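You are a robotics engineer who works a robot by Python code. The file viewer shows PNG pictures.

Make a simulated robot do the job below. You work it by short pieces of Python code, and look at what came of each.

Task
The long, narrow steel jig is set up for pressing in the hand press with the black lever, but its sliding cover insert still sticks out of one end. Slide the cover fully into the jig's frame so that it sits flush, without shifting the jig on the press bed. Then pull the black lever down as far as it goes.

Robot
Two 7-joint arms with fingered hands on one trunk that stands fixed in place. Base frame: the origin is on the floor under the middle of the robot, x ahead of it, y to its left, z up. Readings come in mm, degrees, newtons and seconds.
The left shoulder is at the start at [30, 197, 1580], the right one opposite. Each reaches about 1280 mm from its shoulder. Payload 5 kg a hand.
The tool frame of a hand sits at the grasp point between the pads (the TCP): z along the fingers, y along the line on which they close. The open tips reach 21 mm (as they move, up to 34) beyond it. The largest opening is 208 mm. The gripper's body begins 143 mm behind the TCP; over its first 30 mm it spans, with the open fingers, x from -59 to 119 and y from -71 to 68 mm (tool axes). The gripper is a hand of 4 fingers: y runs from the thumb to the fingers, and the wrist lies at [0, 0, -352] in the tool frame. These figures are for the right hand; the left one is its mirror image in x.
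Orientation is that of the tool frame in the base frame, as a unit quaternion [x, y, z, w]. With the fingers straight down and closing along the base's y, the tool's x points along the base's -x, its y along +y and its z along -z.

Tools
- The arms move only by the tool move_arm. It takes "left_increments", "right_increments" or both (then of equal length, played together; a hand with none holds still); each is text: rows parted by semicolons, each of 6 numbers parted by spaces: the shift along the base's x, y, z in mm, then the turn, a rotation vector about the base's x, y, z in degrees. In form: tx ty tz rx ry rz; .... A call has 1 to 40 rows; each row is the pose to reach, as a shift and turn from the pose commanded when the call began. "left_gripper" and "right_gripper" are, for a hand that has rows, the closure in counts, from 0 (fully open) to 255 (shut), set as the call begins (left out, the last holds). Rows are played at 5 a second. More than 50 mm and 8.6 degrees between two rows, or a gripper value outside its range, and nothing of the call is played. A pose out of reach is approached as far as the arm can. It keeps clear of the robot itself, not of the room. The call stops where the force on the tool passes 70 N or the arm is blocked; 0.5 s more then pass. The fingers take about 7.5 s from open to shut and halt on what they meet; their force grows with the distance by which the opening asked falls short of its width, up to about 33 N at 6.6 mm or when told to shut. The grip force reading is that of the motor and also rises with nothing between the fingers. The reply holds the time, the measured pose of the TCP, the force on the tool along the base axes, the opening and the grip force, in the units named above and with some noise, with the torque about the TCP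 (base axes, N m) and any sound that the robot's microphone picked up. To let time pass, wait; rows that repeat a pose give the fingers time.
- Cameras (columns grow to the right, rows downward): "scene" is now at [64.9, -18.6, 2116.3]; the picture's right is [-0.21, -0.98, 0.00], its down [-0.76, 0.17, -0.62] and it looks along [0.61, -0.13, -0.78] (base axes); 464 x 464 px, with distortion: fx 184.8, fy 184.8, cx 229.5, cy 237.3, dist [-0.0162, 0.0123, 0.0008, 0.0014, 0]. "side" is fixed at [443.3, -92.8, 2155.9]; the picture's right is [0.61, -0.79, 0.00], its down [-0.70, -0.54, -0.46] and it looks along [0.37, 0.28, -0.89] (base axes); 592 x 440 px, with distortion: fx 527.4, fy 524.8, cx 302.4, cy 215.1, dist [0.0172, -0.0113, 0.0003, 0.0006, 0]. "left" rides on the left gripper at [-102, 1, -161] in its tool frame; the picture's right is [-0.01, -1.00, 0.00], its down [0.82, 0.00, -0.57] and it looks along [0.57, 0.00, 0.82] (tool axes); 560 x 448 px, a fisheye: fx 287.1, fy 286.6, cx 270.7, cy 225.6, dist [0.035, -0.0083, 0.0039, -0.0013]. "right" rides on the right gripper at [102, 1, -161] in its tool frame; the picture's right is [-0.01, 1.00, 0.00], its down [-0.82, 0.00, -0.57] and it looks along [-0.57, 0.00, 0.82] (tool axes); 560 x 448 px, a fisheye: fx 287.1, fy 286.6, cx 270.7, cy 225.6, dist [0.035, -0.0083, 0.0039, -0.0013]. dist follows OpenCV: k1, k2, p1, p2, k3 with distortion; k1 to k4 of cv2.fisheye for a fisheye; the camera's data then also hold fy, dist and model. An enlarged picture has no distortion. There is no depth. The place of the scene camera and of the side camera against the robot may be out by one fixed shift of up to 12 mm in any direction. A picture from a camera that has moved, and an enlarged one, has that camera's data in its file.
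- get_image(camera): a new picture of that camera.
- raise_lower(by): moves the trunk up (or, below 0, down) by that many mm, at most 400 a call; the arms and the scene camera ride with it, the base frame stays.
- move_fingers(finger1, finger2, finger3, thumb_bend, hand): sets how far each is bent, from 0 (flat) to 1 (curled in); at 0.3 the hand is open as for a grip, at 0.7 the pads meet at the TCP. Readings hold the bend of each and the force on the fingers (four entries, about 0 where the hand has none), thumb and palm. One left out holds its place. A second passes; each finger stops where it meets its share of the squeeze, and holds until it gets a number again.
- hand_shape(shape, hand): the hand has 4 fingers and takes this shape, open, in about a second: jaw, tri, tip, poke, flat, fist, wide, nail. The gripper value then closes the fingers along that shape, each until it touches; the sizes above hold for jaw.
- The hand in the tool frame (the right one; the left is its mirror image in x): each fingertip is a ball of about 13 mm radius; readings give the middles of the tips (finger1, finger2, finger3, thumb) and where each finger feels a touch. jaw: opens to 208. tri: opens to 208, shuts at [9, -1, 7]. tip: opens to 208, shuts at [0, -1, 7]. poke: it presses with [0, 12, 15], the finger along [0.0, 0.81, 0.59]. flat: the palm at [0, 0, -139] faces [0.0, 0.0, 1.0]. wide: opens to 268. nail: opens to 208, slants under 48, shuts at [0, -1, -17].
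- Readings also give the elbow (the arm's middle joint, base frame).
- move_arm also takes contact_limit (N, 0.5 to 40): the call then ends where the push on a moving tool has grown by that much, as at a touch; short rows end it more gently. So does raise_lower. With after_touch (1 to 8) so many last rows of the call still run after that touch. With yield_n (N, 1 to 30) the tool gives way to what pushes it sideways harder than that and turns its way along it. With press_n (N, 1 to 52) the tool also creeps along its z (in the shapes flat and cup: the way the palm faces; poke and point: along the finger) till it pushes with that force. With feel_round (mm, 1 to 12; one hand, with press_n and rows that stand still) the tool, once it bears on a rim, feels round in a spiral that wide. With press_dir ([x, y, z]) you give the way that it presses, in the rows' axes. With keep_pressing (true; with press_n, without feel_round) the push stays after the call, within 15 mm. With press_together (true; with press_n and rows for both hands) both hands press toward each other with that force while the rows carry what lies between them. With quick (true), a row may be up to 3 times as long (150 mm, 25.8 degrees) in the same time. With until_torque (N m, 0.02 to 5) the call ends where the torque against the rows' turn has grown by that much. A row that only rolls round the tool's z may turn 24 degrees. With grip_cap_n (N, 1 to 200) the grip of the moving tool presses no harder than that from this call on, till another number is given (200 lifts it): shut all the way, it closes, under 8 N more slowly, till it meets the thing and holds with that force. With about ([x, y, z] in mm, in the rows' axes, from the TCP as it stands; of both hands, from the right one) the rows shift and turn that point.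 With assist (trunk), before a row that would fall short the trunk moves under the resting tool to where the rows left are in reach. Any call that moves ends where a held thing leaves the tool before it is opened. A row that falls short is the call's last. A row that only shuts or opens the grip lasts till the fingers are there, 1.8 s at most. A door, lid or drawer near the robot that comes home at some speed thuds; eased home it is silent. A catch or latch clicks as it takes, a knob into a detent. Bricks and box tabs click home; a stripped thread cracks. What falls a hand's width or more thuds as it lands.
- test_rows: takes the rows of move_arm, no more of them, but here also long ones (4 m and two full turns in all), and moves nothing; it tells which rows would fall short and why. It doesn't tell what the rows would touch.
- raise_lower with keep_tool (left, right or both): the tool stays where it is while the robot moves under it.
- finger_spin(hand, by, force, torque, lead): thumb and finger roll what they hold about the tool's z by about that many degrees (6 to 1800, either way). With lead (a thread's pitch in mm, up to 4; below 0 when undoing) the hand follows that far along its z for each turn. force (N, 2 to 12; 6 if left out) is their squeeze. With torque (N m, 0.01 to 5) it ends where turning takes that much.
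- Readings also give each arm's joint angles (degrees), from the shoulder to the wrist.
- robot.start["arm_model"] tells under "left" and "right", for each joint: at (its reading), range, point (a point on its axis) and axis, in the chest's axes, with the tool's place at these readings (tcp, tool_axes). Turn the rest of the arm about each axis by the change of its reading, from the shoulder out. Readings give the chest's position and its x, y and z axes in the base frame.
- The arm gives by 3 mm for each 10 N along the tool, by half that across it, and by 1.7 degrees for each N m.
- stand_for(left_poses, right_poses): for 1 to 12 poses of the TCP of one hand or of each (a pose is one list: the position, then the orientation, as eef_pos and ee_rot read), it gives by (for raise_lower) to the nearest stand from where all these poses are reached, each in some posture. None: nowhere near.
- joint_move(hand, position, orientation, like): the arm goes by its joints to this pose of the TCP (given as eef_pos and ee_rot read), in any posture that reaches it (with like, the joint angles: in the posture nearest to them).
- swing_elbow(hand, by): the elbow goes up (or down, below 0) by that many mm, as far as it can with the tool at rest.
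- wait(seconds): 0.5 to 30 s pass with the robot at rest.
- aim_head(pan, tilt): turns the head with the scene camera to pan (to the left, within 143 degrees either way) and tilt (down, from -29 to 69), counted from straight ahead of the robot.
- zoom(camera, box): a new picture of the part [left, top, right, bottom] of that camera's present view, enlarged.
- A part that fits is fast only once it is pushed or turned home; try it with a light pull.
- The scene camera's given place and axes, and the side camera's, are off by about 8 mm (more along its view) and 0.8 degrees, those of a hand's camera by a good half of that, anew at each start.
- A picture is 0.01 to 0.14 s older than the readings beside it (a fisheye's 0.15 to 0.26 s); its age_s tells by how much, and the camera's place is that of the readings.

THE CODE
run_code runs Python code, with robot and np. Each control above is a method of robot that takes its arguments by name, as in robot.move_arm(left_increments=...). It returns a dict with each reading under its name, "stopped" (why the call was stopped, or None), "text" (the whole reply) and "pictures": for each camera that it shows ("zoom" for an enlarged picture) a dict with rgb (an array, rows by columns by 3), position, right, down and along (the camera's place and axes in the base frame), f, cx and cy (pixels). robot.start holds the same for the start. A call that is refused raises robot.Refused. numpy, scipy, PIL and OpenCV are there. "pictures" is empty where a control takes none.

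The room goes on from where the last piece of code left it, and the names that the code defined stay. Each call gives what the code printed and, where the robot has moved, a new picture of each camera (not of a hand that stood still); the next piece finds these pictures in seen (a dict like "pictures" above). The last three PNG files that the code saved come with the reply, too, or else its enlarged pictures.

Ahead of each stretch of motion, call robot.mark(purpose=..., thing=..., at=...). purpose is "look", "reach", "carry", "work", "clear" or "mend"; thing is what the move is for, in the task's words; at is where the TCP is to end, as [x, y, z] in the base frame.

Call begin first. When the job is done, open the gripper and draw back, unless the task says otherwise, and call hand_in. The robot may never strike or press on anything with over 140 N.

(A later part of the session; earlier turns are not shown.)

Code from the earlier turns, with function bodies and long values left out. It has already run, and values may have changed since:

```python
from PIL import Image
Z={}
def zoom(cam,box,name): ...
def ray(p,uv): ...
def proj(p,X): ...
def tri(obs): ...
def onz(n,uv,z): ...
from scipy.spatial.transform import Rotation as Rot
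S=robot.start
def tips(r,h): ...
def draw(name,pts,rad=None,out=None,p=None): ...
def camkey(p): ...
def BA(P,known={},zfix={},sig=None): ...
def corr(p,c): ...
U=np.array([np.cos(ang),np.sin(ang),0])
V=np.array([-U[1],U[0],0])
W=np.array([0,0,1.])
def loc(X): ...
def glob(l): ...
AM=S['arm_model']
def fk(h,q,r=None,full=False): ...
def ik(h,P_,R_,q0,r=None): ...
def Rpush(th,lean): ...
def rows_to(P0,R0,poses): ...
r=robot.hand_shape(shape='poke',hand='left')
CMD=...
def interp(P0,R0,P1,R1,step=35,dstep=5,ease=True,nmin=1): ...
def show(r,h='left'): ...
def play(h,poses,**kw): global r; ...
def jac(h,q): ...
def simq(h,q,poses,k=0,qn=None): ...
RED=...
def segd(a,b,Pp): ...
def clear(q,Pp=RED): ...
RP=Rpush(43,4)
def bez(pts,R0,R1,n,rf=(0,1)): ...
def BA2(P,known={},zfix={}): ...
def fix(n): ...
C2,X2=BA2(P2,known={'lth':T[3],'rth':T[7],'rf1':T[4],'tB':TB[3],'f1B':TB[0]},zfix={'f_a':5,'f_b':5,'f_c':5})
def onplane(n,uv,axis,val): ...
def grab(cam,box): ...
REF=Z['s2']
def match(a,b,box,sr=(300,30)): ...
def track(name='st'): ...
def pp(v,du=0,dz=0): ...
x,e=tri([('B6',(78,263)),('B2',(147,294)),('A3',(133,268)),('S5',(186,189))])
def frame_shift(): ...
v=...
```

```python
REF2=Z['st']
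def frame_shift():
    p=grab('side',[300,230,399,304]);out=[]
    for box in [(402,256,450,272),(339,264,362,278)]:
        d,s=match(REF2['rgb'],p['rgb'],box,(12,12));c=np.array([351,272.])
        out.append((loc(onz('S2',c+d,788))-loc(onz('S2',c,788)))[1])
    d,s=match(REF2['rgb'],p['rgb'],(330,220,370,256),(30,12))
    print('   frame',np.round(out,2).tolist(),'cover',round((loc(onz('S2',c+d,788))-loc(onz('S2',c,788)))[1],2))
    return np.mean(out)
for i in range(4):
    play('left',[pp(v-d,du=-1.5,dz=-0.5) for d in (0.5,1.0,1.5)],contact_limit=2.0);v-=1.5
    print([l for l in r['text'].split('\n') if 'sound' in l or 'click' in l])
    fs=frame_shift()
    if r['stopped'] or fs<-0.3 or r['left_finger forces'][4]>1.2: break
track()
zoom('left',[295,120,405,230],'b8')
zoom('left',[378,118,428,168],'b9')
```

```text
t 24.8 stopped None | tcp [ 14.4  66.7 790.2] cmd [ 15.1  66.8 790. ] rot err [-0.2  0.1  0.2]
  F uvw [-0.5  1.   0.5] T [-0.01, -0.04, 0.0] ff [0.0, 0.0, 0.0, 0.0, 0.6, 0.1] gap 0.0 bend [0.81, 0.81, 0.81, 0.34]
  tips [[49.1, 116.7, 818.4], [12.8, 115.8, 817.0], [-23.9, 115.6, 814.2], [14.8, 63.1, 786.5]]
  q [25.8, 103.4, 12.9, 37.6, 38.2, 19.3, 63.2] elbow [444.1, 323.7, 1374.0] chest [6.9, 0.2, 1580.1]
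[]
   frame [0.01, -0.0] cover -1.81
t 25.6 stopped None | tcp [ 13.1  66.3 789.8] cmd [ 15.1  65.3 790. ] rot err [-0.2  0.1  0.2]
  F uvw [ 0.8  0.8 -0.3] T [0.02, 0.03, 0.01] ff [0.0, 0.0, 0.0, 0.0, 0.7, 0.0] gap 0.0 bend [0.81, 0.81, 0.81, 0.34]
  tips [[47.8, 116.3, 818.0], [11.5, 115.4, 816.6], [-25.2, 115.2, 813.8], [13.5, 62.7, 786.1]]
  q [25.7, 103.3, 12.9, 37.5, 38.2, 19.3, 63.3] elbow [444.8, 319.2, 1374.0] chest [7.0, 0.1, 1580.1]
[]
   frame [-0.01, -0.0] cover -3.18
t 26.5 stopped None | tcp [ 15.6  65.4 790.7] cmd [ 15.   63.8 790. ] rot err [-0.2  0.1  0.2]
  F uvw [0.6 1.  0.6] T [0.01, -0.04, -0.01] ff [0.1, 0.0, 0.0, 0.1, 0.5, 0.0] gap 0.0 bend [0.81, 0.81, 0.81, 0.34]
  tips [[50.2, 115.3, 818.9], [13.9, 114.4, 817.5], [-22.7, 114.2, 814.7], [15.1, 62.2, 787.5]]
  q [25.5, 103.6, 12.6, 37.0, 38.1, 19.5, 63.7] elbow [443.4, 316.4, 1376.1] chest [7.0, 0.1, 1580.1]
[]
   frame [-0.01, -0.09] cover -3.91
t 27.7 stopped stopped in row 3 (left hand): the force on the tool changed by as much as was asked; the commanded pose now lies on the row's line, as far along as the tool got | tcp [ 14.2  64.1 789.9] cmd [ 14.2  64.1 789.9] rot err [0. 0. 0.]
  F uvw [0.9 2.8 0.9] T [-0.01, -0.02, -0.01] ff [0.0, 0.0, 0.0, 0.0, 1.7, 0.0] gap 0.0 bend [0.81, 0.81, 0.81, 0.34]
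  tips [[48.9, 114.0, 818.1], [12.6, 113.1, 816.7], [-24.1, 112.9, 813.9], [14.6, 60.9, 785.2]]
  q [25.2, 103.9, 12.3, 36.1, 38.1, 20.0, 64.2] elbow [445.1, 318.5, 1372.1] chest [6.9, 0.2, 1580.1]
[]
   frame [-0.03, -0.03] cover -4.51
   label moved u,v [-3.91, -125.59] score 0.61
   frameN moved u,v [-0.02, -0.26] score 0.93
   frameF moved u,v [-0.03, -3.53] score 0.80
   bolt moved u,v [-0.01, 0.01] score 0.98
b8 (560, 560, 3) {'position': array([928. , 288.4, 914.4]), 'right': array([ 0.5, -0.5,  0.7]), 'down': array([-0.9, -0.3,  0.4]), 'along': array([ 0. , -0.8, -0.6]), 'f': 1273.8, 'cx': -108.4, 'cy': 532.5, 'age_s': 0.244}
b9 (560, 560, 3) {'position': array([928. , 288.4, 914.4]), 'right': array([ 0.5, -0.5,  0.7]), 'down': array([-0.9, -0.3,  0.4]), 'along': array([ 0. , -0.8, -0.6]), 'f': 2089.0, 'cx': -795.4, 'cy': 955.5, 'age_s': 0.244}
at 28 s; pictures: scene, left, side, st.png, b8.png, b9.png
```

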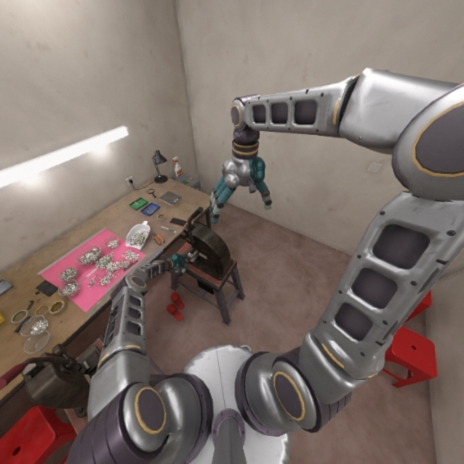

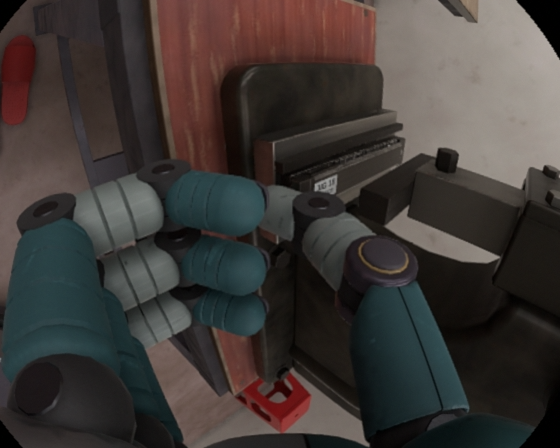

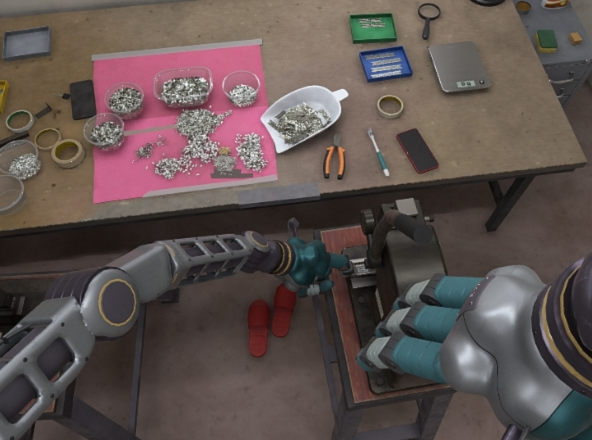

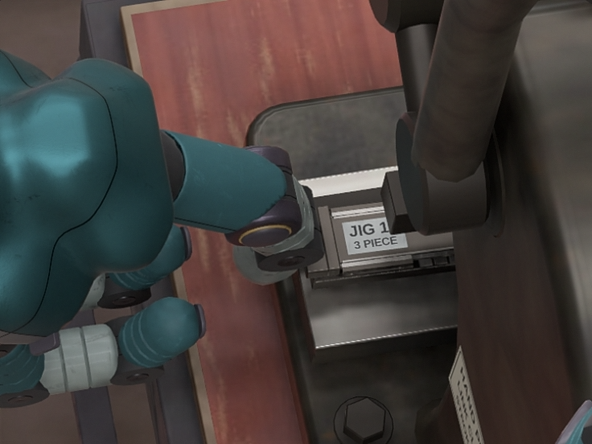

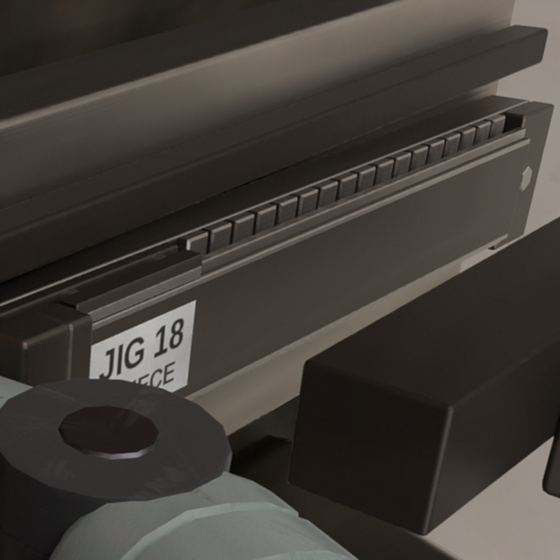

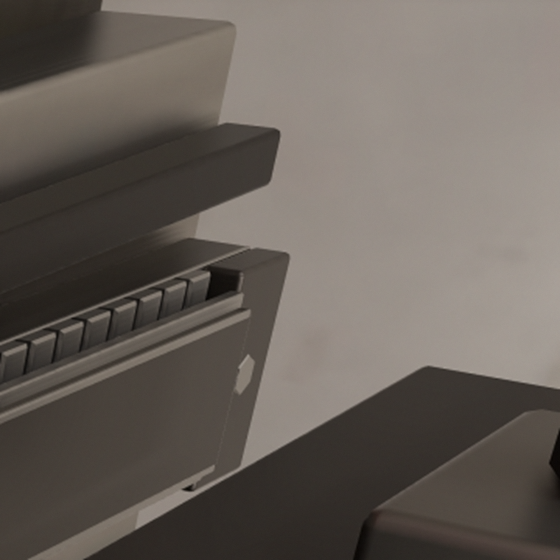

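```python
def big(name,box,out,gain=1.8,s=4):
    a=Z[name]['rgb'][box[1]:box[3],box[0]:box[2]].astype(float)*gain
    Image.fromarray(np.clip(a,0,255).astype(np.uint8)).resize(((box[2]-box[0])*s,(box[3]-box[1])*s),Image.BICUBIC).save(out+'.png')
zoom('left',[282,152,332,202],'b10');fix('b10')
big('b10',(100,130,460,490),'e1',2.2,2)
big('st',(290,190,410,300),'e2',1.3,6)
big('b9',(150,220,310,380),'e3',2.0,4)
```

```text
b10 (560, 560, 3) {'position': array([928. , 288.4, 914.4]), 'right': array([ 0.5, -0.5,  0.7]), 'down': array([-0.9, -0.3,  0.4]), 'along': array([ 0. , -0.8, -0.6]), 'f': 2089.0, 'cx': 8.2, 'cy': 643.8, 'age_s': 0.244}
at 28 s; pictures: e1.png, e2.png, e3.png
```

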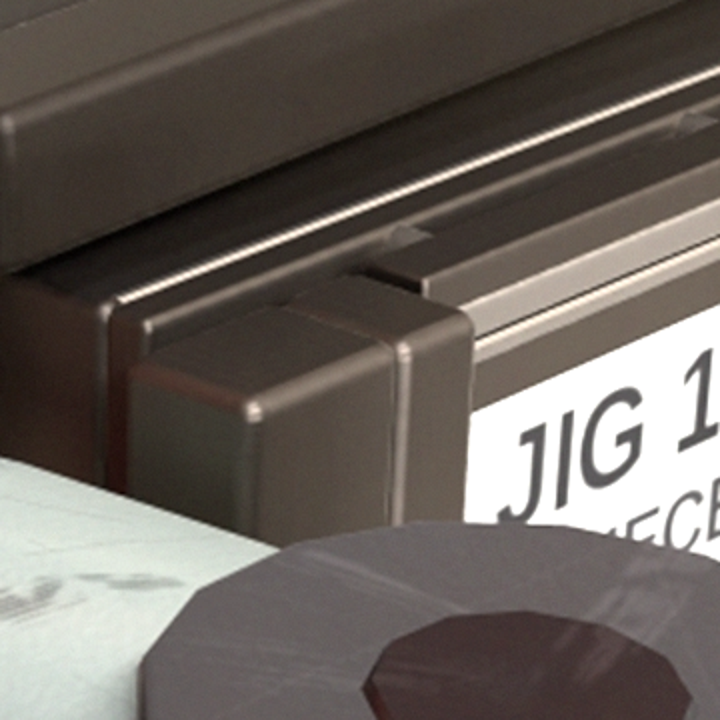

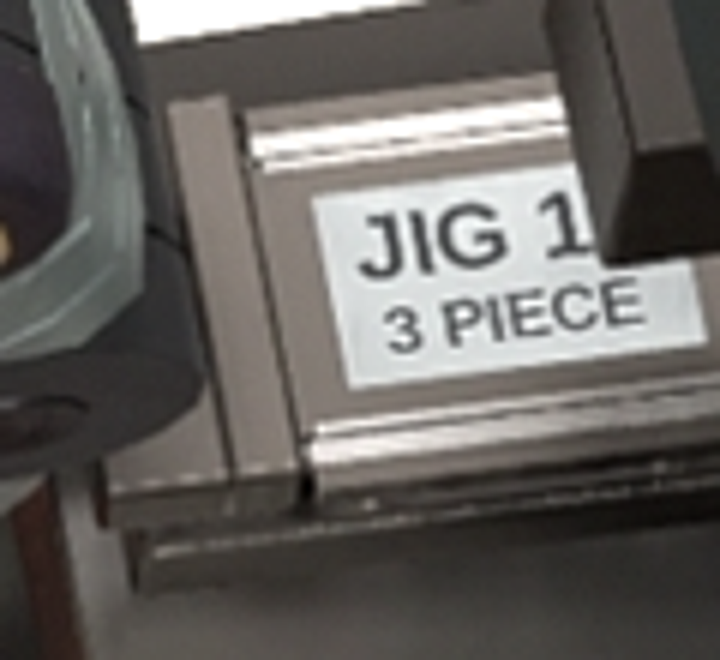

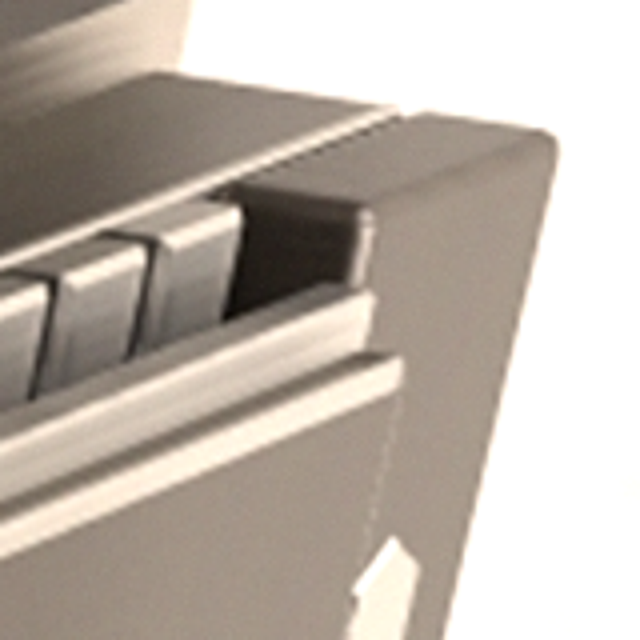

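```python
CMD['left']=list(pp(63.2,du=-1.5,dz=-0.5))
play('left',[pp(63.2-d,du=-1.5,dz=-0.5) for d in (0.5,1.0,1.3)],contact_limit=4.0)
frame_shift();track()
zoom('left',[282,152,332,202],'b10');zoom('left',[378,118,428,168],'b9')
big('b10',(100,130,460,490),'e1',2.2,2)
big('st',(290,190,410,300),'e2',1.3,6)
big('b9',(150,220,310,380),'e3',2.0,4)
```

```text
t 28.8 stopped None | tcp [ 14.7  62.  791.8] cmd [ 15.   61.9 790. ] rot err [-0.2  0.1  0.2]
  F uvw [ 0.5  1.7 -0.4] T [-0.01, -0.01, -0.02] ff [0.0, 0.0, 0.0, 0.0, 2.2, 0.0] gap 0.0 bend [0.81, 0.81, 0.81, 0.34]
  tips [[49.3, 112.0, 820.0], [13.0, 111.0, 818.6], [-23.7, 110.9, 815.8], [14.7, 58.2, 787.9]]
  q [25.1, 103.9, 12.2, 36.3, 38.1, 19.8, 64.3] elbow [445.1, 318.5, 1372.1] chest [6.9, 0.1, 1580.1]
   frame [-1.42, -1.59] cover -5.87
   label moved u,v [-4.72, -127.0] score 0.61
   frameN moved u,v [-0.87, -1.94] score 0.92
   frameF moved u,v [-0.9, -5.67] score 0.80
   bolt moved u,v [-0.01, 0.01] score 0.98
b10 (560, 560, 3) {'position': array([929.5, 287.6, 915.6]), 'right': array([ 0.5, -0.5,  0.7]), 'down': array([-0.9, -0.3,  0.4]), 'along': array([ 0. , -0.8, -0.6]), 'f': 2089.0, 'cx': 8.2, 'cy': 643.8, 'age_s': 0.219}
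b9 (560, 560, 3) {'position': array([929.5, 287.6, 915.6]), 'right': array([ 0.5, -0.5,  0.7]), 'down': array([-0.9, -0.3,  0.4]), 'along': array([ 0. , -0.8, -0.6]), 'f': 2089.0, 'cx': -795.4, 'cy': 955.5, 'age_s': 0.219}
at 29 s; pictures: scene, side, e1.png, e2.png, e3.png
```

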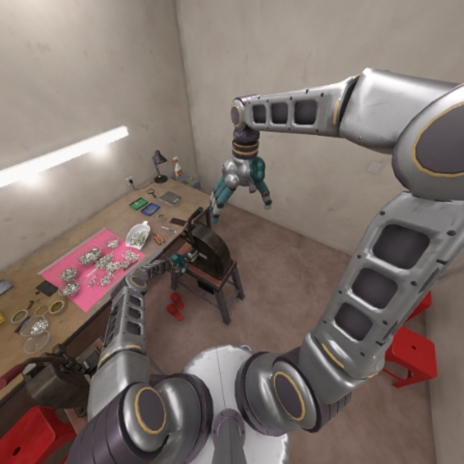

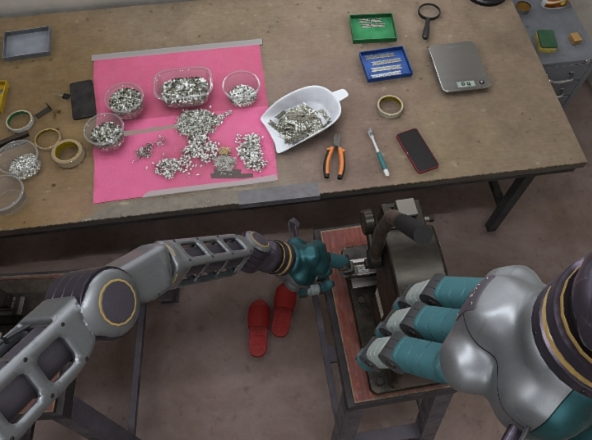

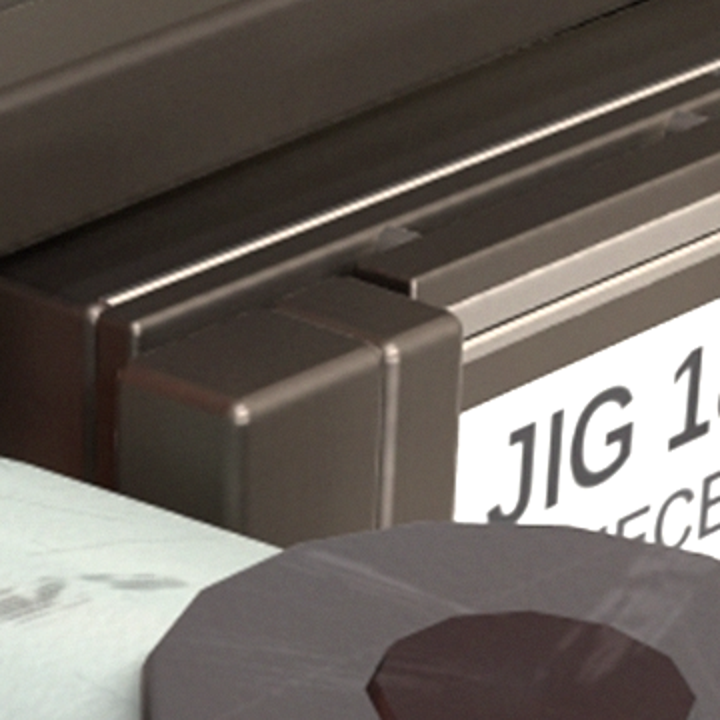

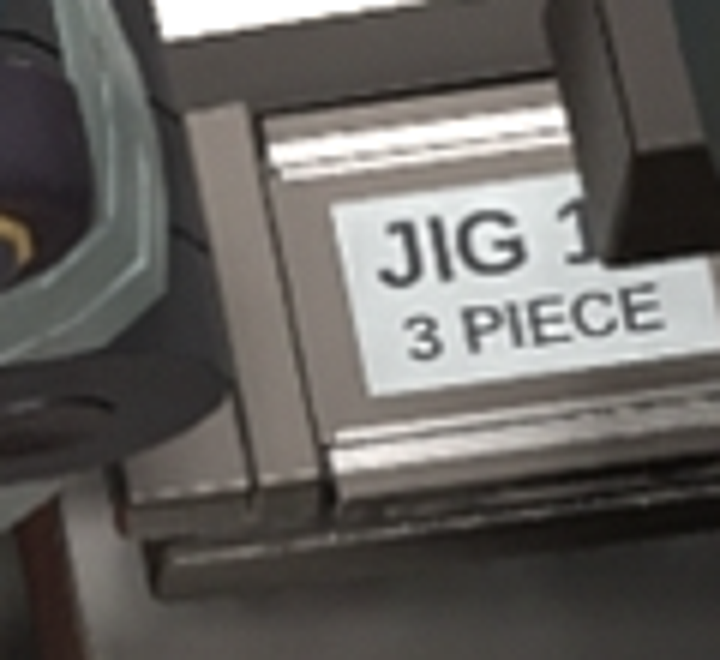

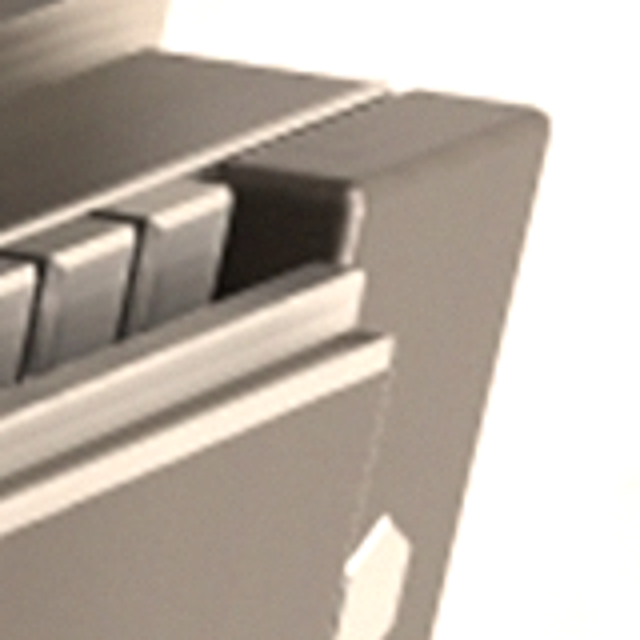

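```python
Q={
'levend':[('S4',(420,197)),('R1',(345,504)),('C4',(268,54))],
'gripstart':[('L4',(453,125)),('C4',(196,122)),('S4',(327,140)),('R4',(300,385)),('A2',(346,491))],
'bend':[('L4',(385,108)),('C4',(163,155)),('S4',(275,118)),('A2',(283,455))],
'hubface':[('A4',(150,417)),('S5',(393,107))],
'cwface':[('A4',(196,181)),('S4',(153,147))],
'bodyTopFrontR':[('S4',(455,157)),('R4',(62,322)),('C4',(248,193)),('L4',(392,13))],
}
for k,o in Q.items():
    x,e=tri(o);X2[k]=x;print(k,x,loc(x),e)
PIV=loc(X2['hubface']);GS=loc(X2['gripstart']);GE=loc(X2['levend']);PIV[1]=(GS[1]+GE[1])/2
GC=(GS+GE)/2;gd=(GE-GS);gd[1]=0;gd/=np.linalg.norm(gd)
print('pivot',PIV,'grip centre',GC,'radius',np.linalg.norm(GC-PIV),'grip tilt',np.degrees(np.arctan2(-gd[0],gd[2])))
B=np.array([U,V,W]).T
def Rgrip(sx,yaw=0,pitch=0):
    x=sx*(B@gd);z=-V;y=np.cross(z,x);R0=np.array([x,y,z]).T
    return Rot.from_rotvec((B@gd)*np.radians(yaw)).as_matrix()@R0@Rot.from_rotvec([0,np.radians(pitch),0]).as_matrix()
def arc(Pg,Rg,a):  # a>0: toward the back of the press (toward the robot)
    Q_=Rot.from_rotvec(-V*np.radians(a)).as_matrix();c=glob(PIV);return (c+Q_@(Pg-c),Q_@Rg)
print('check',loc(arc(glob(GC),np.eye(3),90)[0]))
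q0=np.array(r['left_joint angles'])
for sx in (1,-1):
  for yaw in (0,25,-25):
    Rg=Rgrip(sx,yaw);Pg=glob(GC)+Rg[:,2]*30
    pa=bez([CMD['left'][0],glob([10,200,830]),glob([-100,220,1300]),Pg-Rg[:,2]*130],RP,Rg,20,(0.15,0.95));n1=len(pa)
    pa+=interp(*pa[-1],Pg,Rg)
    qq=np.array(simq('left',q0,pa));print('sx',sx,'yaw',yaw,'z',np.round(B.T@Rg[:,2],2).tolist(),'rot',round(np.degrees(Rot.from_matrix(Rg@RP.T).magnitude())),'clear',round(min(clear(a) for a in qq)),'q',qq[-1].round(),'min',qq.min(0).round(),'max',qq.max(0).round())
    for sg in (1,-1):
        q2=np.array(simq('left',qq[-1],[arc(Pg,Rg,sg*a) for a in range(5,115,5)]));print('    dir',sg,'clear',round(min(clear(a) for a in q2)),q2[10].round(),q2[-1].round())
```

```text
levend [ 829.4  -28.9 1425.4] [-190.    24.5 1425.4] [0.2 0.2 0.4]
gripstart [ 873.4   20.4 1336.7] [-124.    26.9 1336.7] [0.7 1.4 3.4 0.9 5.2]
bend [ 903.2   50.6 1279.5] [ -81.5   26.2 1279.5] [2.1 4.  2.1 4.5]
hubface [ 909.1   74.1 1034. ] [ -60.5   38.2 1034. ] [0.9 0.9]
cwface [ 966.1  131.1 1062.2] [  20.1   36.5 1062.2] [0.5 0.5]
bodyTopFrontR [1031.3   -3.  1104.5] [ -31.6 -103.3 1104.5] [1.  1.3 2.1 1.2]
pivot [ -60.5   25.7 1034. ] grip centre [-157.    25.7 1381.1] radius 360.2068558742636 grip tilt 36.66345273310509
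check [-407.5   25.7  937.5]
sx 1 yaw 0 z [0.0, -1.0, 0.0] rot 73 clear 11 q [ 62. 110.  84. 106.  55. -14.  53.] min [ 27.  75.  13.  39.  38. -14.  52.] max [ 77. 110.  84. 119.  64.  19.  62.]
    dir 1 clear 198 [ 77. 136.  59. 107.   1.  -8.  20.] [ 58. 154.  90.  42. -23.  42. -31.]
    dir -1 clear 124 [ 32.  84.  31.  40.  60.  51. 159.] [    6.   113.   743.   -21.   205.   -70. -1014.]
sx 1 yaw 25 z [0.34, -0.91, 0.25] rot 90 clear 35 q [ 63. 151. 100. 108.  30. -15.  38.] min [ 27.  88.  13.  39.  30. -15.  36.] max [ 95. 151. 100. 122.  44.  19.  62.]
    dir 1 clear 366 [ 76. 145.  62.  85.   6.  33.   9.] [ 66. 141.  51.   1.  -9.  88. -35.]
    dir -1 clear 294 [ 41. 129. 134.  73.  54. -34.  70.] [ 555. -101.  502.  384.  -56.  302.  400.]
sx 1 yaw -25 z [-0.34, -0.91, -0.25] rot 61 clear 248 q [31. 58. 31. 92. 62. 34. 96.] min [27. 48. 13. 40. 38.  8. 52.] max [ 42. 102.  31.  99.  62.  43.  98.]
    dir 1 clear 172 [ 54. 112.  60. 117.   6. -43.  47.] [ 54. 137.  45.  66. -75. -40.  63.]
    dir -1 clear 246 [ 24. 103.  21.  -6.  52.  94. 181.] [ 2694. -3279. -3546.   498.  2561.  -219.  3168.]
sx -1 yaw 0 z [0.0, -1.0, 0.0] rot 128 clear 11 q [ 57.  90.  68. 106. -48. -11.  -7.] min [ 27.  89.  13.  39. -53. -20.  -9.] max [ 79. 102.  71. 118.  38.  19.  62.]
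    dir 1 clear 140 [ 40.  99.  34. 107. -61. -51. -55.] [ 28. 129.  16.  42. -84. -63. -65.]
    dir -1 clear 124 [ 42. 103.  95.  40. -25.  44.   8.] [ 25. 100. 514. -17. 303.  73.  33.]
sx -1 yaw 25 z [0.34, -0.91, 0.25] rot 124 clear 50 q [ 49.  92.  54. 108. -55. -53.  -3.] min [ 27.  90.  13.  39. -66. -58.  -5.] max [ 69. 102.  54. 122.  38.  19.  62.]
    dir 1 clear 202 [ 36. 111.  30.  85. -91. -71. -32.] [  54.  128.   41.   47. -160.  -65.  -45.]
    dir -1 clear 168 [ 49.  92.  71.  73. -30.  -8.  33.] [ 30. 115. 486.  17. 289.  38.  65.]
sx -1 yaw -25 z [-0.34, -0.91, -0.25] rot 134 clear 45 q [ 50.  80.  69.  92. -26.  23. -19.] min [ 27.  76.  13.  40. -26.  -3. -21.] max [ 71. 102.  75. 103.  38.  31.  62.]
    dir 1 clear 202 [ 12.  75.  20. 117. -21. -52. -49.] [  1. 120.  -2.  66. -17. -76. -78.]
    dir -1 clear 52 [ 83.  94.  78. 121. -10.  27.   4.] [-593.  159.  435. -342. -247. -579. 3464.]
at 29 s; pictures: none, as the robot has not moved
```

```python
pc=dict(S['pictures']['left']);pc.update(position=np.array([-102,1,-161.]),right=np.array([-0.007,-1,0.]),down=np.array([0.821,0,-0.571]),along=np.array([0.571,0,0.821]))
A=np.array([pc['right'],pc['down'],pc['along']]).T;pc=corr(pc,np.r_[A@C2['l'][:3],A@C2['l'][3:]])
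def onx(uv,x): o,d=ray(pc,uv);return o+d*(x-o[0])/d[0]
for k,uv,x in [('MCP',(38,385),-55),('PIP.8',(46,212),-53),('DIP.8',(162,170),-52),('tip.8',(222,204),-37),('PIP.3',(40,210),-53),('DIP.3',(75,165),-52),('tip.3',(103,160),-37),('tPIP',(384,257),-19),('tDIP',(319,203),-16),('tPIP.3',(472,268),-19),('tDIP.3',(455,216),-16),('ttip.3',(437,212),0)]:
    print(k,onx(uv,x))
AX=np.array(AM['left']['axis']);AX/=np.linalg.norm(AX,axis=1)[:,None];PT=np.array(AM['left']['point']);QA=np.array(AM['left']['at']);LO,HI=np.array(AM['left']['range']).T
KK=[np.array([[0,-a[2],a[1]],[a[2],0,-a[0]],[-a[1],a[0],0]]) for a in AX];K2=[k@k for k in KK]
CC=np.array(S['chest axes']).T;C0=np.array(S['chest position']);TC=np.array(AM['left']['tcp']);TA=np.array(AM['left']['tool_axes']).T
def fkj(q):
    Rm=CC.copy();t=C0.copy();pts=np.zeros((7,3));ax=np.zeros((7,3));d=np.radians(q-QA);s=np.sin(d);c=np.cos(d)
    for i in range(7):
        pts[i]=Rm@PT[i]+t;ax[i]=Rm@AX[i];Rm=Rm@(np.eye(3)+s[i]*KK[i]+(1-c[i])*K2[i]);t=pts[i]-Rm@PT[i]
    p=Rm@TC+t
    return p,Rm@TA,np.vstack([np.cross(ax,(p-pts)/1000).T,ax.T]),pts
def simq(h,q,poses):
    q=np.array(q,float);out=[]
    for P_,R_ in poses:
        for g in (0.34,0.5,1,1):
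            p,R,J,_=fkj(q);E=R_@R.T
            e=np.r_[(P_-p)/1000,0.5*(E[2,1]-E[1,2]),0.5*(E[0,2]-E[2,0]),0.5*(E[1,0]-E[0,1])]
            q=q+g*np.degrees(J.T@np.linalg.solve(J@J.T+1e-4*np.eye(6),e))
        out.append(q.copy())
    return np.array(out)
def clear(q,Pp=RED):
    pts=fkj(q)[3];return min(segd(pts[1],pts[3],Pp),segd(pts[3],pts[4],Pp),segd(pts[4],pts[5],Pp))
sx=-1
for yaw in (-20,-30,-40):
  for rf in [(0,0.6),(0,1),(0.4,1)]:
   for vv,uu in [(180,20),(160,-40)]:
    Rg=Rgrip(sx,yaw);Pg=glob(GC)+Rg[:,2]*90
    p1=glob([14,150,830])
    pa=interp(CMD['left'][0],RP,p1,RP)+bez([p1,glob([uu,vv,1000]),glob([uu-60,vv,1350]),Pg-Rg[:,2]*170],RP,Rg,24,rf)
    pa+=interp(*pa[-1],Pg,Rg)
    qq=simq('left',q0,pa);q2=simq('left',qq[-1],[arc(Pg,Rg,a) for a in range(5,105,5)])
    print(yaw,rf,vv,'clear',round(min(clear(a) for a in qq)),'q',qq[-1].round(),'q2max',qq[:,1].max().round(),'| arc clear',round(min(clear(a) for a in q2)),q2[10].round(),q2[-1].round())
```

```text
MCP [ -55.    46.  -143.7]
PIP.8 [-53.   88.3 -83.5]
DIP.8 [-52.   51.  -50.5]
tip.8 [-37.   26.4 -53.8]
PIP.3 [-53.   93.  -81.9]
DIP.3 [-52.  107.  -35.9]
tip.3 [-37.  118.9   8. ]
tPIP [-19.  -42.4 -67.6]
tDIP [-16.  -20.8 -17.4]
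tPIP.3 [-19.  -84.3 -77.6]
tDIP.3 [ -16.  -103.4  -30. ]
ttip.3 [  -0.  -111.5   -0.2]
-20 (0, 0.6) 180 clear 38 q [ 46.  84.  67.  91. -22.  14. -23.] q2max 100.0 | arc clear 227 [ 17.  85.  27. 107. -26. -49. -54.] [  7. 116.   8.  67. -30. -66. -76.]
-20 (0, 0.6) 160 clear 33 q [ 46.  84.  68.  91. -26.  14. -20.] q2max 100.0 | arc clear 225 [ 16.  84.  26. 107. -26. -50. -52.] [  6. 116.   7.  67. -29. -67. -75.]
-20 (0, 1) 180 clear 58 q [ 46.  84.  68.  91. -25.  14. -21.] q2max 100.0 | arc clear 226 [ 16.  84.  26. 107. -26. -49. -53.] [  6. 116.   7.  67. -29. -67. -75.]
-20 (0, 1) 160 clear 45 q [ 46.  85.  68.  91. -28.  14. -19.] q2max 100.0 | arc clear 224 [ 15.  84.  25. 107. -26. -50. -51.] [  5. 115.   6.  67. -28. -67. -74.]
-20 (0.4, 1) 180 clear 99 q [ 46.  86.  70.  91. -33.  15. -15.] q2max 100.0 | arc clear 221 [ 13.  83.  23. 107. -26. -51. -48.] [  3. 115.   4.  67. -26. -68. -72.]
-20 (0.4, 1) 160 clear 87 q [ 47.  87.  71.  91. -38.  16. -11.] q2max 100.0 | arc clear 218 [ 11.  82.  20. 107. -26. -52. -45.] [  1. 115.   2.  67. -24. -69. -70.]
-30 (0, 0.6) 180 clear 76 q [ 41.  79.  63.  84. -16.  26. -25.] q2max 100.0 | arc clear 266 [  5.  77.  18. 108. -14. -45. -46.] [ -8. 113.  -1.  71.  -5. -68. -71.]
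-30 (0, 0.6) 160 clear 72 q [ 41.  80.  64.  84. -19.  26. -23.] q2max 100.0 | arc clear 262 [  3.  76.  16. 108. -14. -45. -44.] [ -9. 113.  -2.  71.  -4. -68. -70.]
-30 (0, 1) 180 clear 95 q [ 41.  80.  64.  84. -18.  26. -23.] q2max 100.0 | arc clear 263 [  3.  77.  17. 108. -14. -45. -45.] [ -9. 113.  -2.  71.  -4. -68. -70.]
-30 (0, 1) 160 clear 81 q [ 42.  80.  65.  84. -21.  27. -21.] q2max 100.0 | arc clear 259 [  2.  76.  15. 108. -15. -46. -42.] [-10. 113.  -3.  71.  -3. -68. -69.]
-30 (0.4, 1) 180 clear 157 q [ 42.  81.  66.  84. -24.  27. -19.] q2max 100.0 | arc clear 256 [  1.  76.  14. 108. -15. -46. -40.] [-11. 113.  -4.  71.  -2. -68. -67.]
-30 (0.4, 1) 160 clear 142 q [ 43.  83.  68.  84. -29.  28. -16.] q2max 100.0 | arc clear 250 [ -2.  75.  11. 108. -16. -47. -37.] [-13. 113.  -6.  71.  -0. -68. -65.]
-40 (0, 0.6) 180 clear 120 q [ 35.  75.  58.  76. -11.  39. -26.] q2max 100.0 | arc clear 307 [-10.  71.   6. 107.  -6. -36. -35.] [-25. 113. -13.  72.  21. -61. -62.]
-40 (0, 0.6) 160 clear 111 q [ 36.  76.  59.  76. -14.  39. -24.] q2max 100.0 | arc clear 302 [-11.  71.   4. 107.  -8. -36. -32.] [-27. 113. -14.  72.  22. -61. -60.]
-40 (0, 1) 180 clear 129 q [ 36.  76.  59.  76. -14.  39. -24.] q2max 100.0 | arc clear 302 [-11.  71.   4. 107.  -8. -36. -32.] [-27. 113. -14.  72.  22. -61. -60.]
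-40 (0, 1) 160 clear 116 q [ 36.  77.  61.  76. -16.  39. -22.] q2max 100.0 | arc clear 297 [-13.  71.   3. 107.  -9. -37. -30.] [-28. 114. -16.  72.  23. -60. -58.]
-40 (0.4, 1) 180 clear 198 q [ 37.  78.  62.  76. -18.  40. -21.] q2max 100.0 | arc clear 295 [-14.  71.   2. 107.  -9. -37. -28.] [-29. 114. -17.  72.  24. -60. -58.]
-40 (0.4, 1) 160 clear 183 q [ 37.  79.  64.  76. -22.  40. -19.] q2max 100.0 | arc clear 288 [-16.  71.  -1. 107. -11. -37. -25.] [-31. 115. -19.  72.  26. -59. -55.]
at 29 s; pictures: none, as the robot has not moved
```

```python
Rg=Rgrip(-1,-35);Pg=glob(GC)-Rg@np.array([0,25,-95.])
Ppre=glob(GC)-Rg@np.array([0,20,80.])
back=[(glob([15.5,72,790]),RP),(glob([16,95,797]),RP),(glob([16,125,815]),RP)]
best=None
for uu,vv,rf in [(20,180,(0.4,1)),(50,180,(0.4,1)),(70,170,(0.35,1)),(50,180,(0.5,1))]:
    pa=bez([back[-1][0],glob([uu,vv+20,900]),glob([uu,vv,1330]),Ppre],RP,Rg,32,rf)
    qq=simq('left',q0,back+pa);print(uu,vv,rf,round(min(clear(a) for a in qq)),qq[-1].round(),np.abs(np.diff(qq,axis=0)).max().round(1),max(np.degrees(Rot.from_matrix(pa[i+1][1]@pa[i][1].T).magnitude()) for i in range(len(pa)-1)).round(1))
pa=bez([back[-1][0],glob([60,195,900]),glob([60,175,1330]),Ppre],RP,Rg,32,(0.35,1))
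qq=simq('left',q0,back+pa);print([round(clear(a)) for a in qq])
print(robot.test_rows(left_increments=rows_to(*CMD['left'],back[-1:]+pa[1::2]+[(Pg,Rg)]+[arc(Pg,Rg,a) for a in range(10,125,10)]))['text'])
print(robot.test_rows(left_increments=rows_to(*CMD['left'],back[-1:]+pa[1::2]+[(Pg,Rg)]+[arc(Pg,Rg,-a) for a in range(10,105,10)]))['text'])
```

```text
20 180 (0.4, 1) 179 [ 55.  71.  69.  90. -17.  41. -23.] 9.8 8.9
50 180 (0.4, 1) 189 [ 55.  70.  67.  90. -14.  41. -25.] 9.8 8.9
70 170 (0.35, 1) 191 [ 54.  69.  66.  90. -13.  40. -26.] 9.8 8.3
50 180 (0.5, 1) 197 [ 55.  70.  68.  90. -15.  41. -25.] 9.8 10.7
[353, 329, 294, 288, 281, 275, 270, 266, 264, 264, 266, 270, 276, 285, 294, 276, 256, 239, 224, 213, 204, 197, 192, 189, 187, 187, 187, 189, 191, 194, 197, 201, 204, 207, 211]
left hand would fall short: row 24, 25, 26, 27, 28, 29, 30 (row 24: joint 2, 7 at its end (1 is at the shoulder); short by 8.0 mm and 38.0 degrees; the last pose is in reach with the trunk moved by -100.0 mm; with assist the robot looks for a place from which the rows are in reach)
left fingertips at the last pose, as now bent (base frame): [[773.0, -130.0, 732.0], [784.0, -118.0, 766.0], [794.0, -108.0, 800.0], [842.0, -113.0, 747.0]]
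left hand would fall short: row 22, 23, 24, 25, 26, 27, 28 (row 22: the arm is stretched; short by 43.0 mm and 8.0 degrees; no clear posture reaches the last pose from here; with assist the robot looks for a place from which the rows are in reach)
left fingertips at the last pose, as now bent (base frame): [[1201.0, 316.0, 1113.0], [1177.0, 293.0, 1097.0], [1155.0, 269.0, 1080.0], [1190.0, 250.0, 1140.0]]
at 29 s; pictures: scene, side
```

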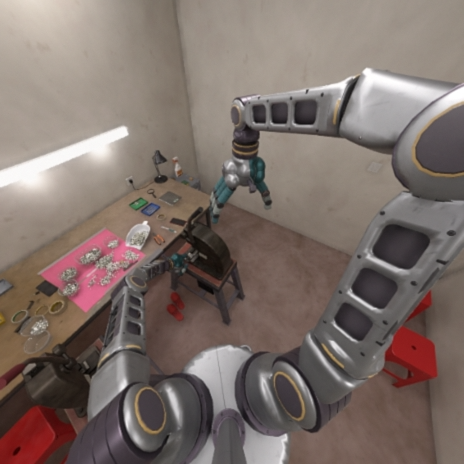

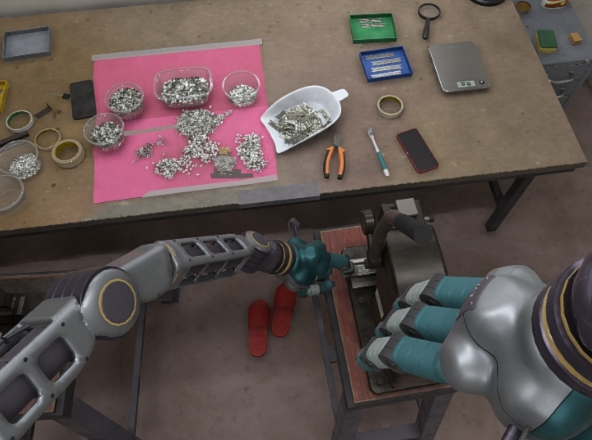

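```python
full=back+pa+interp(Ppre,Rg,Pg,Rg)+[arc(Pg,Rg,a) for a in range(5,115,5)]
qq=simq('left',q0,full);print(qq[::2].round())
for yaw in (-35,-28,-20):
  for pitch in (0,15,-15):
    Rg_=Rgrip(-1,yaw,pitch);Pg_=glob(GC)-Rg_@np.array([0,25,-95.]);Pp_=glob(GC)-Rg_@np.array([0,20,80.])
    pa_=bez([back[-1][0],glob([60,195,900]),glob([60,175,1330]),Pp_],RP,Rg_,32,(0.35,1))
    qq=simq('left',q0,back+pa_+interp(Pp_,Rg_,Pg_,Rg_));q2=simq('left',qq[-1],[arc(Pg_,Rg_,a) for a in range(5,105,5)])
    print(yaw,pitch,'clear',round(min(clear(a) for a in qq)),round(min(clear(a) for a in q2)),'min|q6|',np.abs(qq[:,5]).min().round(),np.abs(q2[:,5]).min().round(),qq[-1].round(),q2[-1].round())
    print('   ',robot.test_rows(left_increments=rows_to(*CMD['left'],back[-1:]+pa_[1::2]+[(Pg_,Rg_)]+[arc(Pg_,Rg_,a) for a in range(10,125,10)]))['text'].split('\n')[0])
```

```text
[[ 25. 105.  12.  34.  38.  21.  65.]
 [ 33.  96.  18.  52.  38.  14.  55.]
 [ 34.  93.  19.  56.  38.  14.  54.]
 [ 36.  89.  19.  61.  38.  13.  54.]
 [ 36.  85.  20.  66.  38.  12.  54.]
 [ 36.  80.  20.  72.  39.  11.  55.]
 [ 36.  74.  20.  77.  40.  10.  56.]
 [ 35.  69.  19.  82.  40.  10.  58.]
 [ 44.  68.  30.  87.  33.   7.  45.]
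 [ 50.  68.  39.  91.  25.   7.  33.]
 [ 55.  68.  45.  93.  17.  10.  23.]
 [ 58.  68.  51.  93.  10.  15.  14.]
 [ 59.  68.  55.  93.   4.  21.   5.]
 [ 60.  69.  59.  92.  -0.  27.  -3.]
 [ 59.  69.  62.  91.  -5.  32. -10.]
 [ 57.  69.  64.  90.  -8.  36. -16.]
 [ 56.  69.  66.  90. -11.  38. -22.]
 [ 55.  70.  67.  90. -13.  40. -26.]
 [ 50.  72.  65.  89. -14.  37. -25.]
 [ 45.  75.  63.  87. -15.  32. -24.]
 [ 40.  78.  61.  84. -16.  30. -24.]
 [ 38.  74.  55.  94. -21.  17. -24.]
 [ 32.  70.  47. 101. -24.   3. -24.]
 [ 22.  67.  35. 106. -24. -12. -26.]
 [ 11.  68.  23. 109. -19. -26. -31.]
 [  3.  73.  15. 108. -14. -37. -38.]
 [ -4.  80.   9. 106.  -9. -47. -45.]
 [ -8.  87.   5. 100.  -5. -55. -51.]
 [-11.  96.   1.  93.  -1. -61. -56.]
 [-13. 105.  -2.  83.   2. -64. -62.]
 [-13. 114.  -6.  70.   5. -66. -67.]
 [-11. 124. -11.  53.   7. -64. -73.]]
-35 0 clear 187 274 min|q6| 6.0 3.0 [ 40.  78.  61.  84. -16.  30. -24.] [-13. 114.  -6.  70.   5. -66. -67.]
    left hand would fall short: row 24, 25, 26, 27, 28, 29, 30 (row 24: joint 2, 7 at its end (1 is at the shoulder); short by 8.0 mm and 38.0 degrees; the last pose is in reach with the trunk moved by -100.0 mm; with assist the robot looks for a place from which the rows are in reach)
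-35 15 clear 264 362 min|q6| 7.0 2.0 [ 32.  64.  47.  91. -16.  17. -13.] [-25. 124. -16.  59.  27. -74. -61.]
    left hand would fall short: row 24, 25, 26, 27, 28, 29, 30 (row 24: joint 2, 7 at its end (1 is at the shoulder); short by 10.0 mm and 57.0 degrees; the last pose is in reach with the trunk moved by -200.0 mm; with assist the robot looks for a place from which the rows are in reach)
-35 -15 clear 94 239 min|q6| 6.0 2.0 [ 42.  90.  70.  75. -14.  45. -33.] [ -6. 107.  -2.  75.  -8. -50. -69.]
    left hand would fall short: row 24, 25, 26, 27, 28, 29, 30 (row 24: joint 2, 7 at its end (1 is at the shoulder); short by 3.0 mm and 17.0 degrees; the last pose is in reach with the trunk moved by -50.0 mm; with assist the robot looks for a place from which the rows are in reach)
-28 0 clear 155 247 min|q6| 3.0 2.0 [ 44.  81.  64.  89. -21.  21. -23.] [ -2. 115.   0.  67. -13. -67. -72.]
    left hand would fall short: row 24, 25, 26, 27, 28, 29, 30 (row 24: joint 2, 7 at its end (1 is at the shoulder); short by 7.0 mm and 38.0 degrees; the last pose is in reach with the trunk moved by -100.0 mm; with assist the robot looks for a place from which the rows are in reach)
-28 15 clear 264 352 min|q6| 4.0 0.0 [ 34.  65.  48.  95. -18.   7. -10.] [-15. 125. -10.  56.   9. -78. -63.]
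    left hand would fall short: row 25, 26, 27, 28, 29, 30 (row 25: joint 2, 7 at its end (1 is at the shoulder); short by 11.0 mm and 65.0 degrees; the last pose is in reach with the trunk moved by -200.0 mm; with assist the robot looks for a place from which the rows are in reach)
-28 -15 clear 52 215 min|q6| 3.0 1.0 [ 46.  95.  75.  80. -19.  38. -33.] [  5. 108.   7.  73. -23. -49. -75.]
    left hand would fall short: row 24, 25, 26, 27, 28, 29, 30 (row 24: joint 2, 7 at its end (1 is at the shoulder); short by 3.0 mm and 13.0 degrees; the last pose is in reach with the trunk moved by -50.0 mm; with assist the robot looks for a place from which the rows are in reach)
-20 0 clear 102 220 min|q6| 0.0 0.0 [ 47.  85.  67.  93. -28.  12. -19.] [  8. 117.   7.  63. -32. -65. -73.]
    left hand would fall short: row 24, 25, 26, 27, 28, 29, 30 (row 24: joint 2, 7 at its end (1 is at the shoulder); short by 8.0 mm and 37.0 degrees; the last pose is in reach with the trunk moved by -100.0 mm; with assist the robot looks for a place from which the rows are in reach)
-20 15 clear 259 344 min|q6| 0.0 11.0 [ 35.  66.  49.  99. -21.  -4.  -7.] [ -6. 126.  -6.  51.  -9. -80. -64.]
    left hand would fall short: row 25, 26, 27, 28, 29, 30 (row 25: joint 2, 7 at its end (1 is at the shoulder); short by 12.0 mm and 68.0 degrees; the last pose is in reach with the trunk moved by -200.0 mm; with assist the robot looks for a place from which the rows are in reach)
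-20 -15 clear 11 204 min|q6| 0.0 1.0 [ 49. 101.  80.  84. -27.  30. -33.] [ 18. 112.  17.  69. -44. -43. -79.]
    left hand would fall short: row 24, 25, 26, 27, 28, 29, 30 (row 24: joint 2, 7 at its end (1 is at the shoulder); short by 2.0 mm and 9.0 degrees; the last pose is in reach with the trunk moved by -50.0 mm; with assist the robot looks for a place from which the rows are in reach)
at 29 s; pictures: scene, side
```

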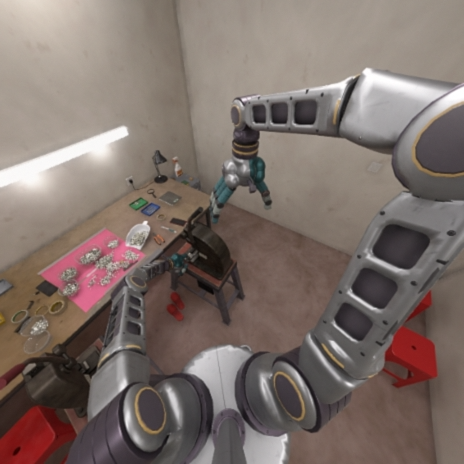

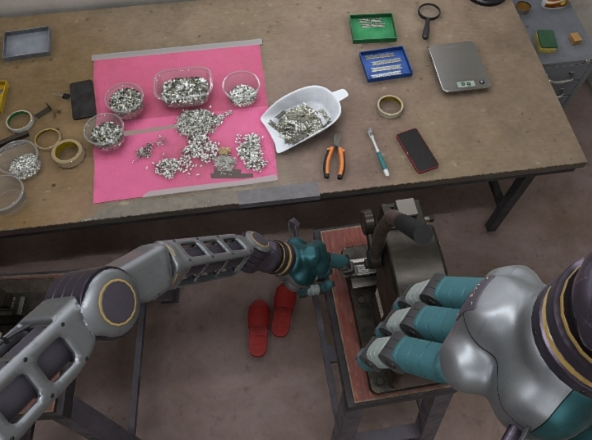

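```python
def rows_to(P0,R0,poses):
    out=[];prev=np.zeros(3)
    for p,R in poses:
        w=np.degrees(Rot.from_matrix(R@R0.T).as_rotvec());n=np.linalg.norm(w)
        if n>1:
            w2=w*(n-360)/n
            if np.linalg.norm(w2-prev)<np.linalg.norm(w-prev): w=w2
        prev=w;out.append(' '.join('%.2f'%a for a in np.r_[np.array(p)-P0,w]))
    return '; '.join(out)
for yaw,pitch in [(-35,0),(-32,5)]:
    Rg_=Rgrip(-1,yaw,pitch);Pg_=glob(GC)-Rg_@np.array([0,25,-95.]);Pp_=glob(GC)-Rg_@np.array([0,20,80.])
    pa_=bez([back[-1][0],glob([60,195,900]),glob([60,175,1330]),Pp_],RP,Rg_,32,(0.35,1))
    print('   ',robot.test_rows(left_increments=rows_to(*CMD['left'],back[-1:]+pa_[1::2]+[(Pg_,Rg_)]+[arc(Pg_,Rg_,a) for a in range(10,125,10)]))['text'].split('\n')[0])
```

```text
left hand would fall short: row 29, 30 (row 29: joint 2 at its end (1 is at the shoulder); short by 28.0 mm and 5.0 degrees; the last pose is in reach with the trunk moved by -100.0 mm; with assist the robot looks for a place from which the rows are in reach)
    left hand would fall short: row 29, 30 (row 29: joint 2 at its end (1 is at the shoulder); short by 48.0 mm and 11.0 degrees; the last pose is in reach with the trunk moved by -150.0 mm; with assist the robot looks for a place from which the rows are in reach)
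at 29 s; pictures: scene, side
```

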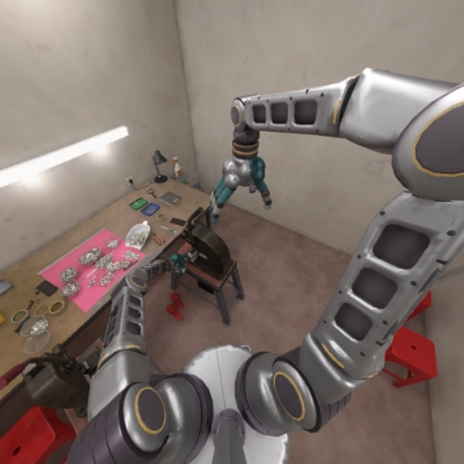

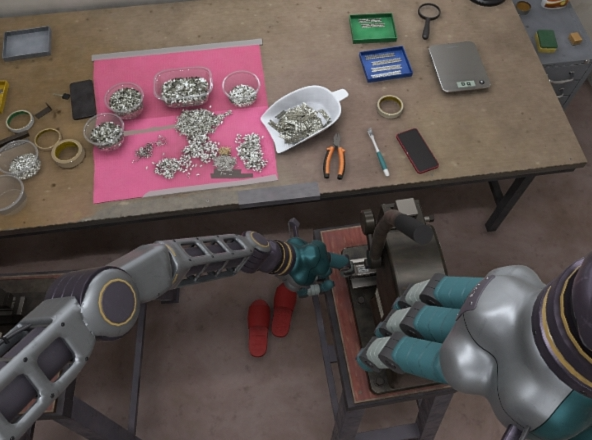

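```python
robot.mark(purpose='clear',thing='sliding cover insert',at=[float(a) for a in back[-1][0]])
play('left',back)
track('st');REF3=Z['st']
robot.mark(purpose='reach',thing='black lever',at=[float(a) for a in Pg])
play('left',pa)
if r['stopped'] is None:
    r=robot.hand_shape(shape='jaw',hand='left');show(r)
zoom('left',[160,20,400,260],'g1');fix('g1');draw('G1',[glob(GS),glob(GC),glob(GE)],15)
```

```text
t 30.7 stopped None | tcp [ 14.9 125.5 815.5] cmd [ 16. 125. 815.] rot err [-0.2  0.1  0.2]
  F uvw [-0.1  0.7 -1.1] T [0.03, 0.0, -0.01] ff [0.1, 0.1, 0.1, 0.1, 0.0, 0.0] gap 0.0 bend [0.81, 0.81, 0.81, 0.34]
  tips [[49.5, 175.5, 843.7], [13.2, 174.5, 842.3], [-23.5, 174.4, 839.5], [14.9, 121.8, 811.6]]
  q [34.4, 94.9, 19.8, 55.1, 37.9, 12.6, 53.1] elbow [429.2, 408.8, 1419.1] chest [6.7, 0.5, 1580.1]
   label moved u,v [-4.74, -127.11] score 0.63
   frameN moved u,v [-0.93, -2.2] score 0.93
   frameF moved u,v [-0.94, -5.75] score 0.80
   bolt moved u,v [-0.0, -0.01] score 0.99
t 38.2 stopped None | tcp [-134.2  100.8 1400.3] cmd [-133.3  102.7 1398.7] rot err [-0.1  0.1  0. ]
  F uvw [ 0.5 -0.5  0.2] T [0.01, -0.02, 0.0] ff [0.1, 0.0, 0.0, 0.0, 0.0, 0.1] gap 0.0 bend [0.81, 0.81, 0.81, 0.34]
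  tips [[-119.3, 133.4, 1456.9], [-98.5, 134.3, 1427.2], [-76.6, 134.0, 1397.6], [-136.7, 96.5, 1398.2]]
  q [54.9, 68.7, 67.0, 91.1, -12.8, 39.7, -25.8] elbow [323.1, 577.0, 1613.3] chest [6.1, 0.9, 1579.4]
t 39.1 stopped None | tcp [-134.4  101.  1400.2] cmd [-133.3  102.7 1398.7] rot err [ 0.   0.1 -0. ]
  F uvw [-0.2  0.4  0.2] T [0.0, 0.01, -0.02] ff [0.0, 0.1, 0.0, 0.0, 0.0, 0.1] gap 203.7 bend [0.33, 0.33, 0.33, 0.31]
  tips [[-90.2, 30.4, 1479.1], [-68.5, 30.4, 1449.7], [-44.5, 29.1, 1420.5], [-213.5, 160.3, 1341.3]]
  q [54.9, 68.7, 67.0, 91.1, -12.8, 39.7, -25.7] elbow [323.1, 577.0, 1613.3] chest [6.2, 0.9, 1579.4]
g1 (560, 560, 3) {'position': array([ 726.5,  164.1, 1537.5]), 'right': array([-0.9, -0.1, -0.5]), 'down': array([ 0.2,  0.9, -0.5]), 'along': array([ 0.5, -0.5, -0.7]), 'f': 524.9, 'cx': 254.9, 'cy': 488.7, 'age_s': 0.234}
at 39 s; pictures: scene, left, side, st.png, g1.png, G1.png
```

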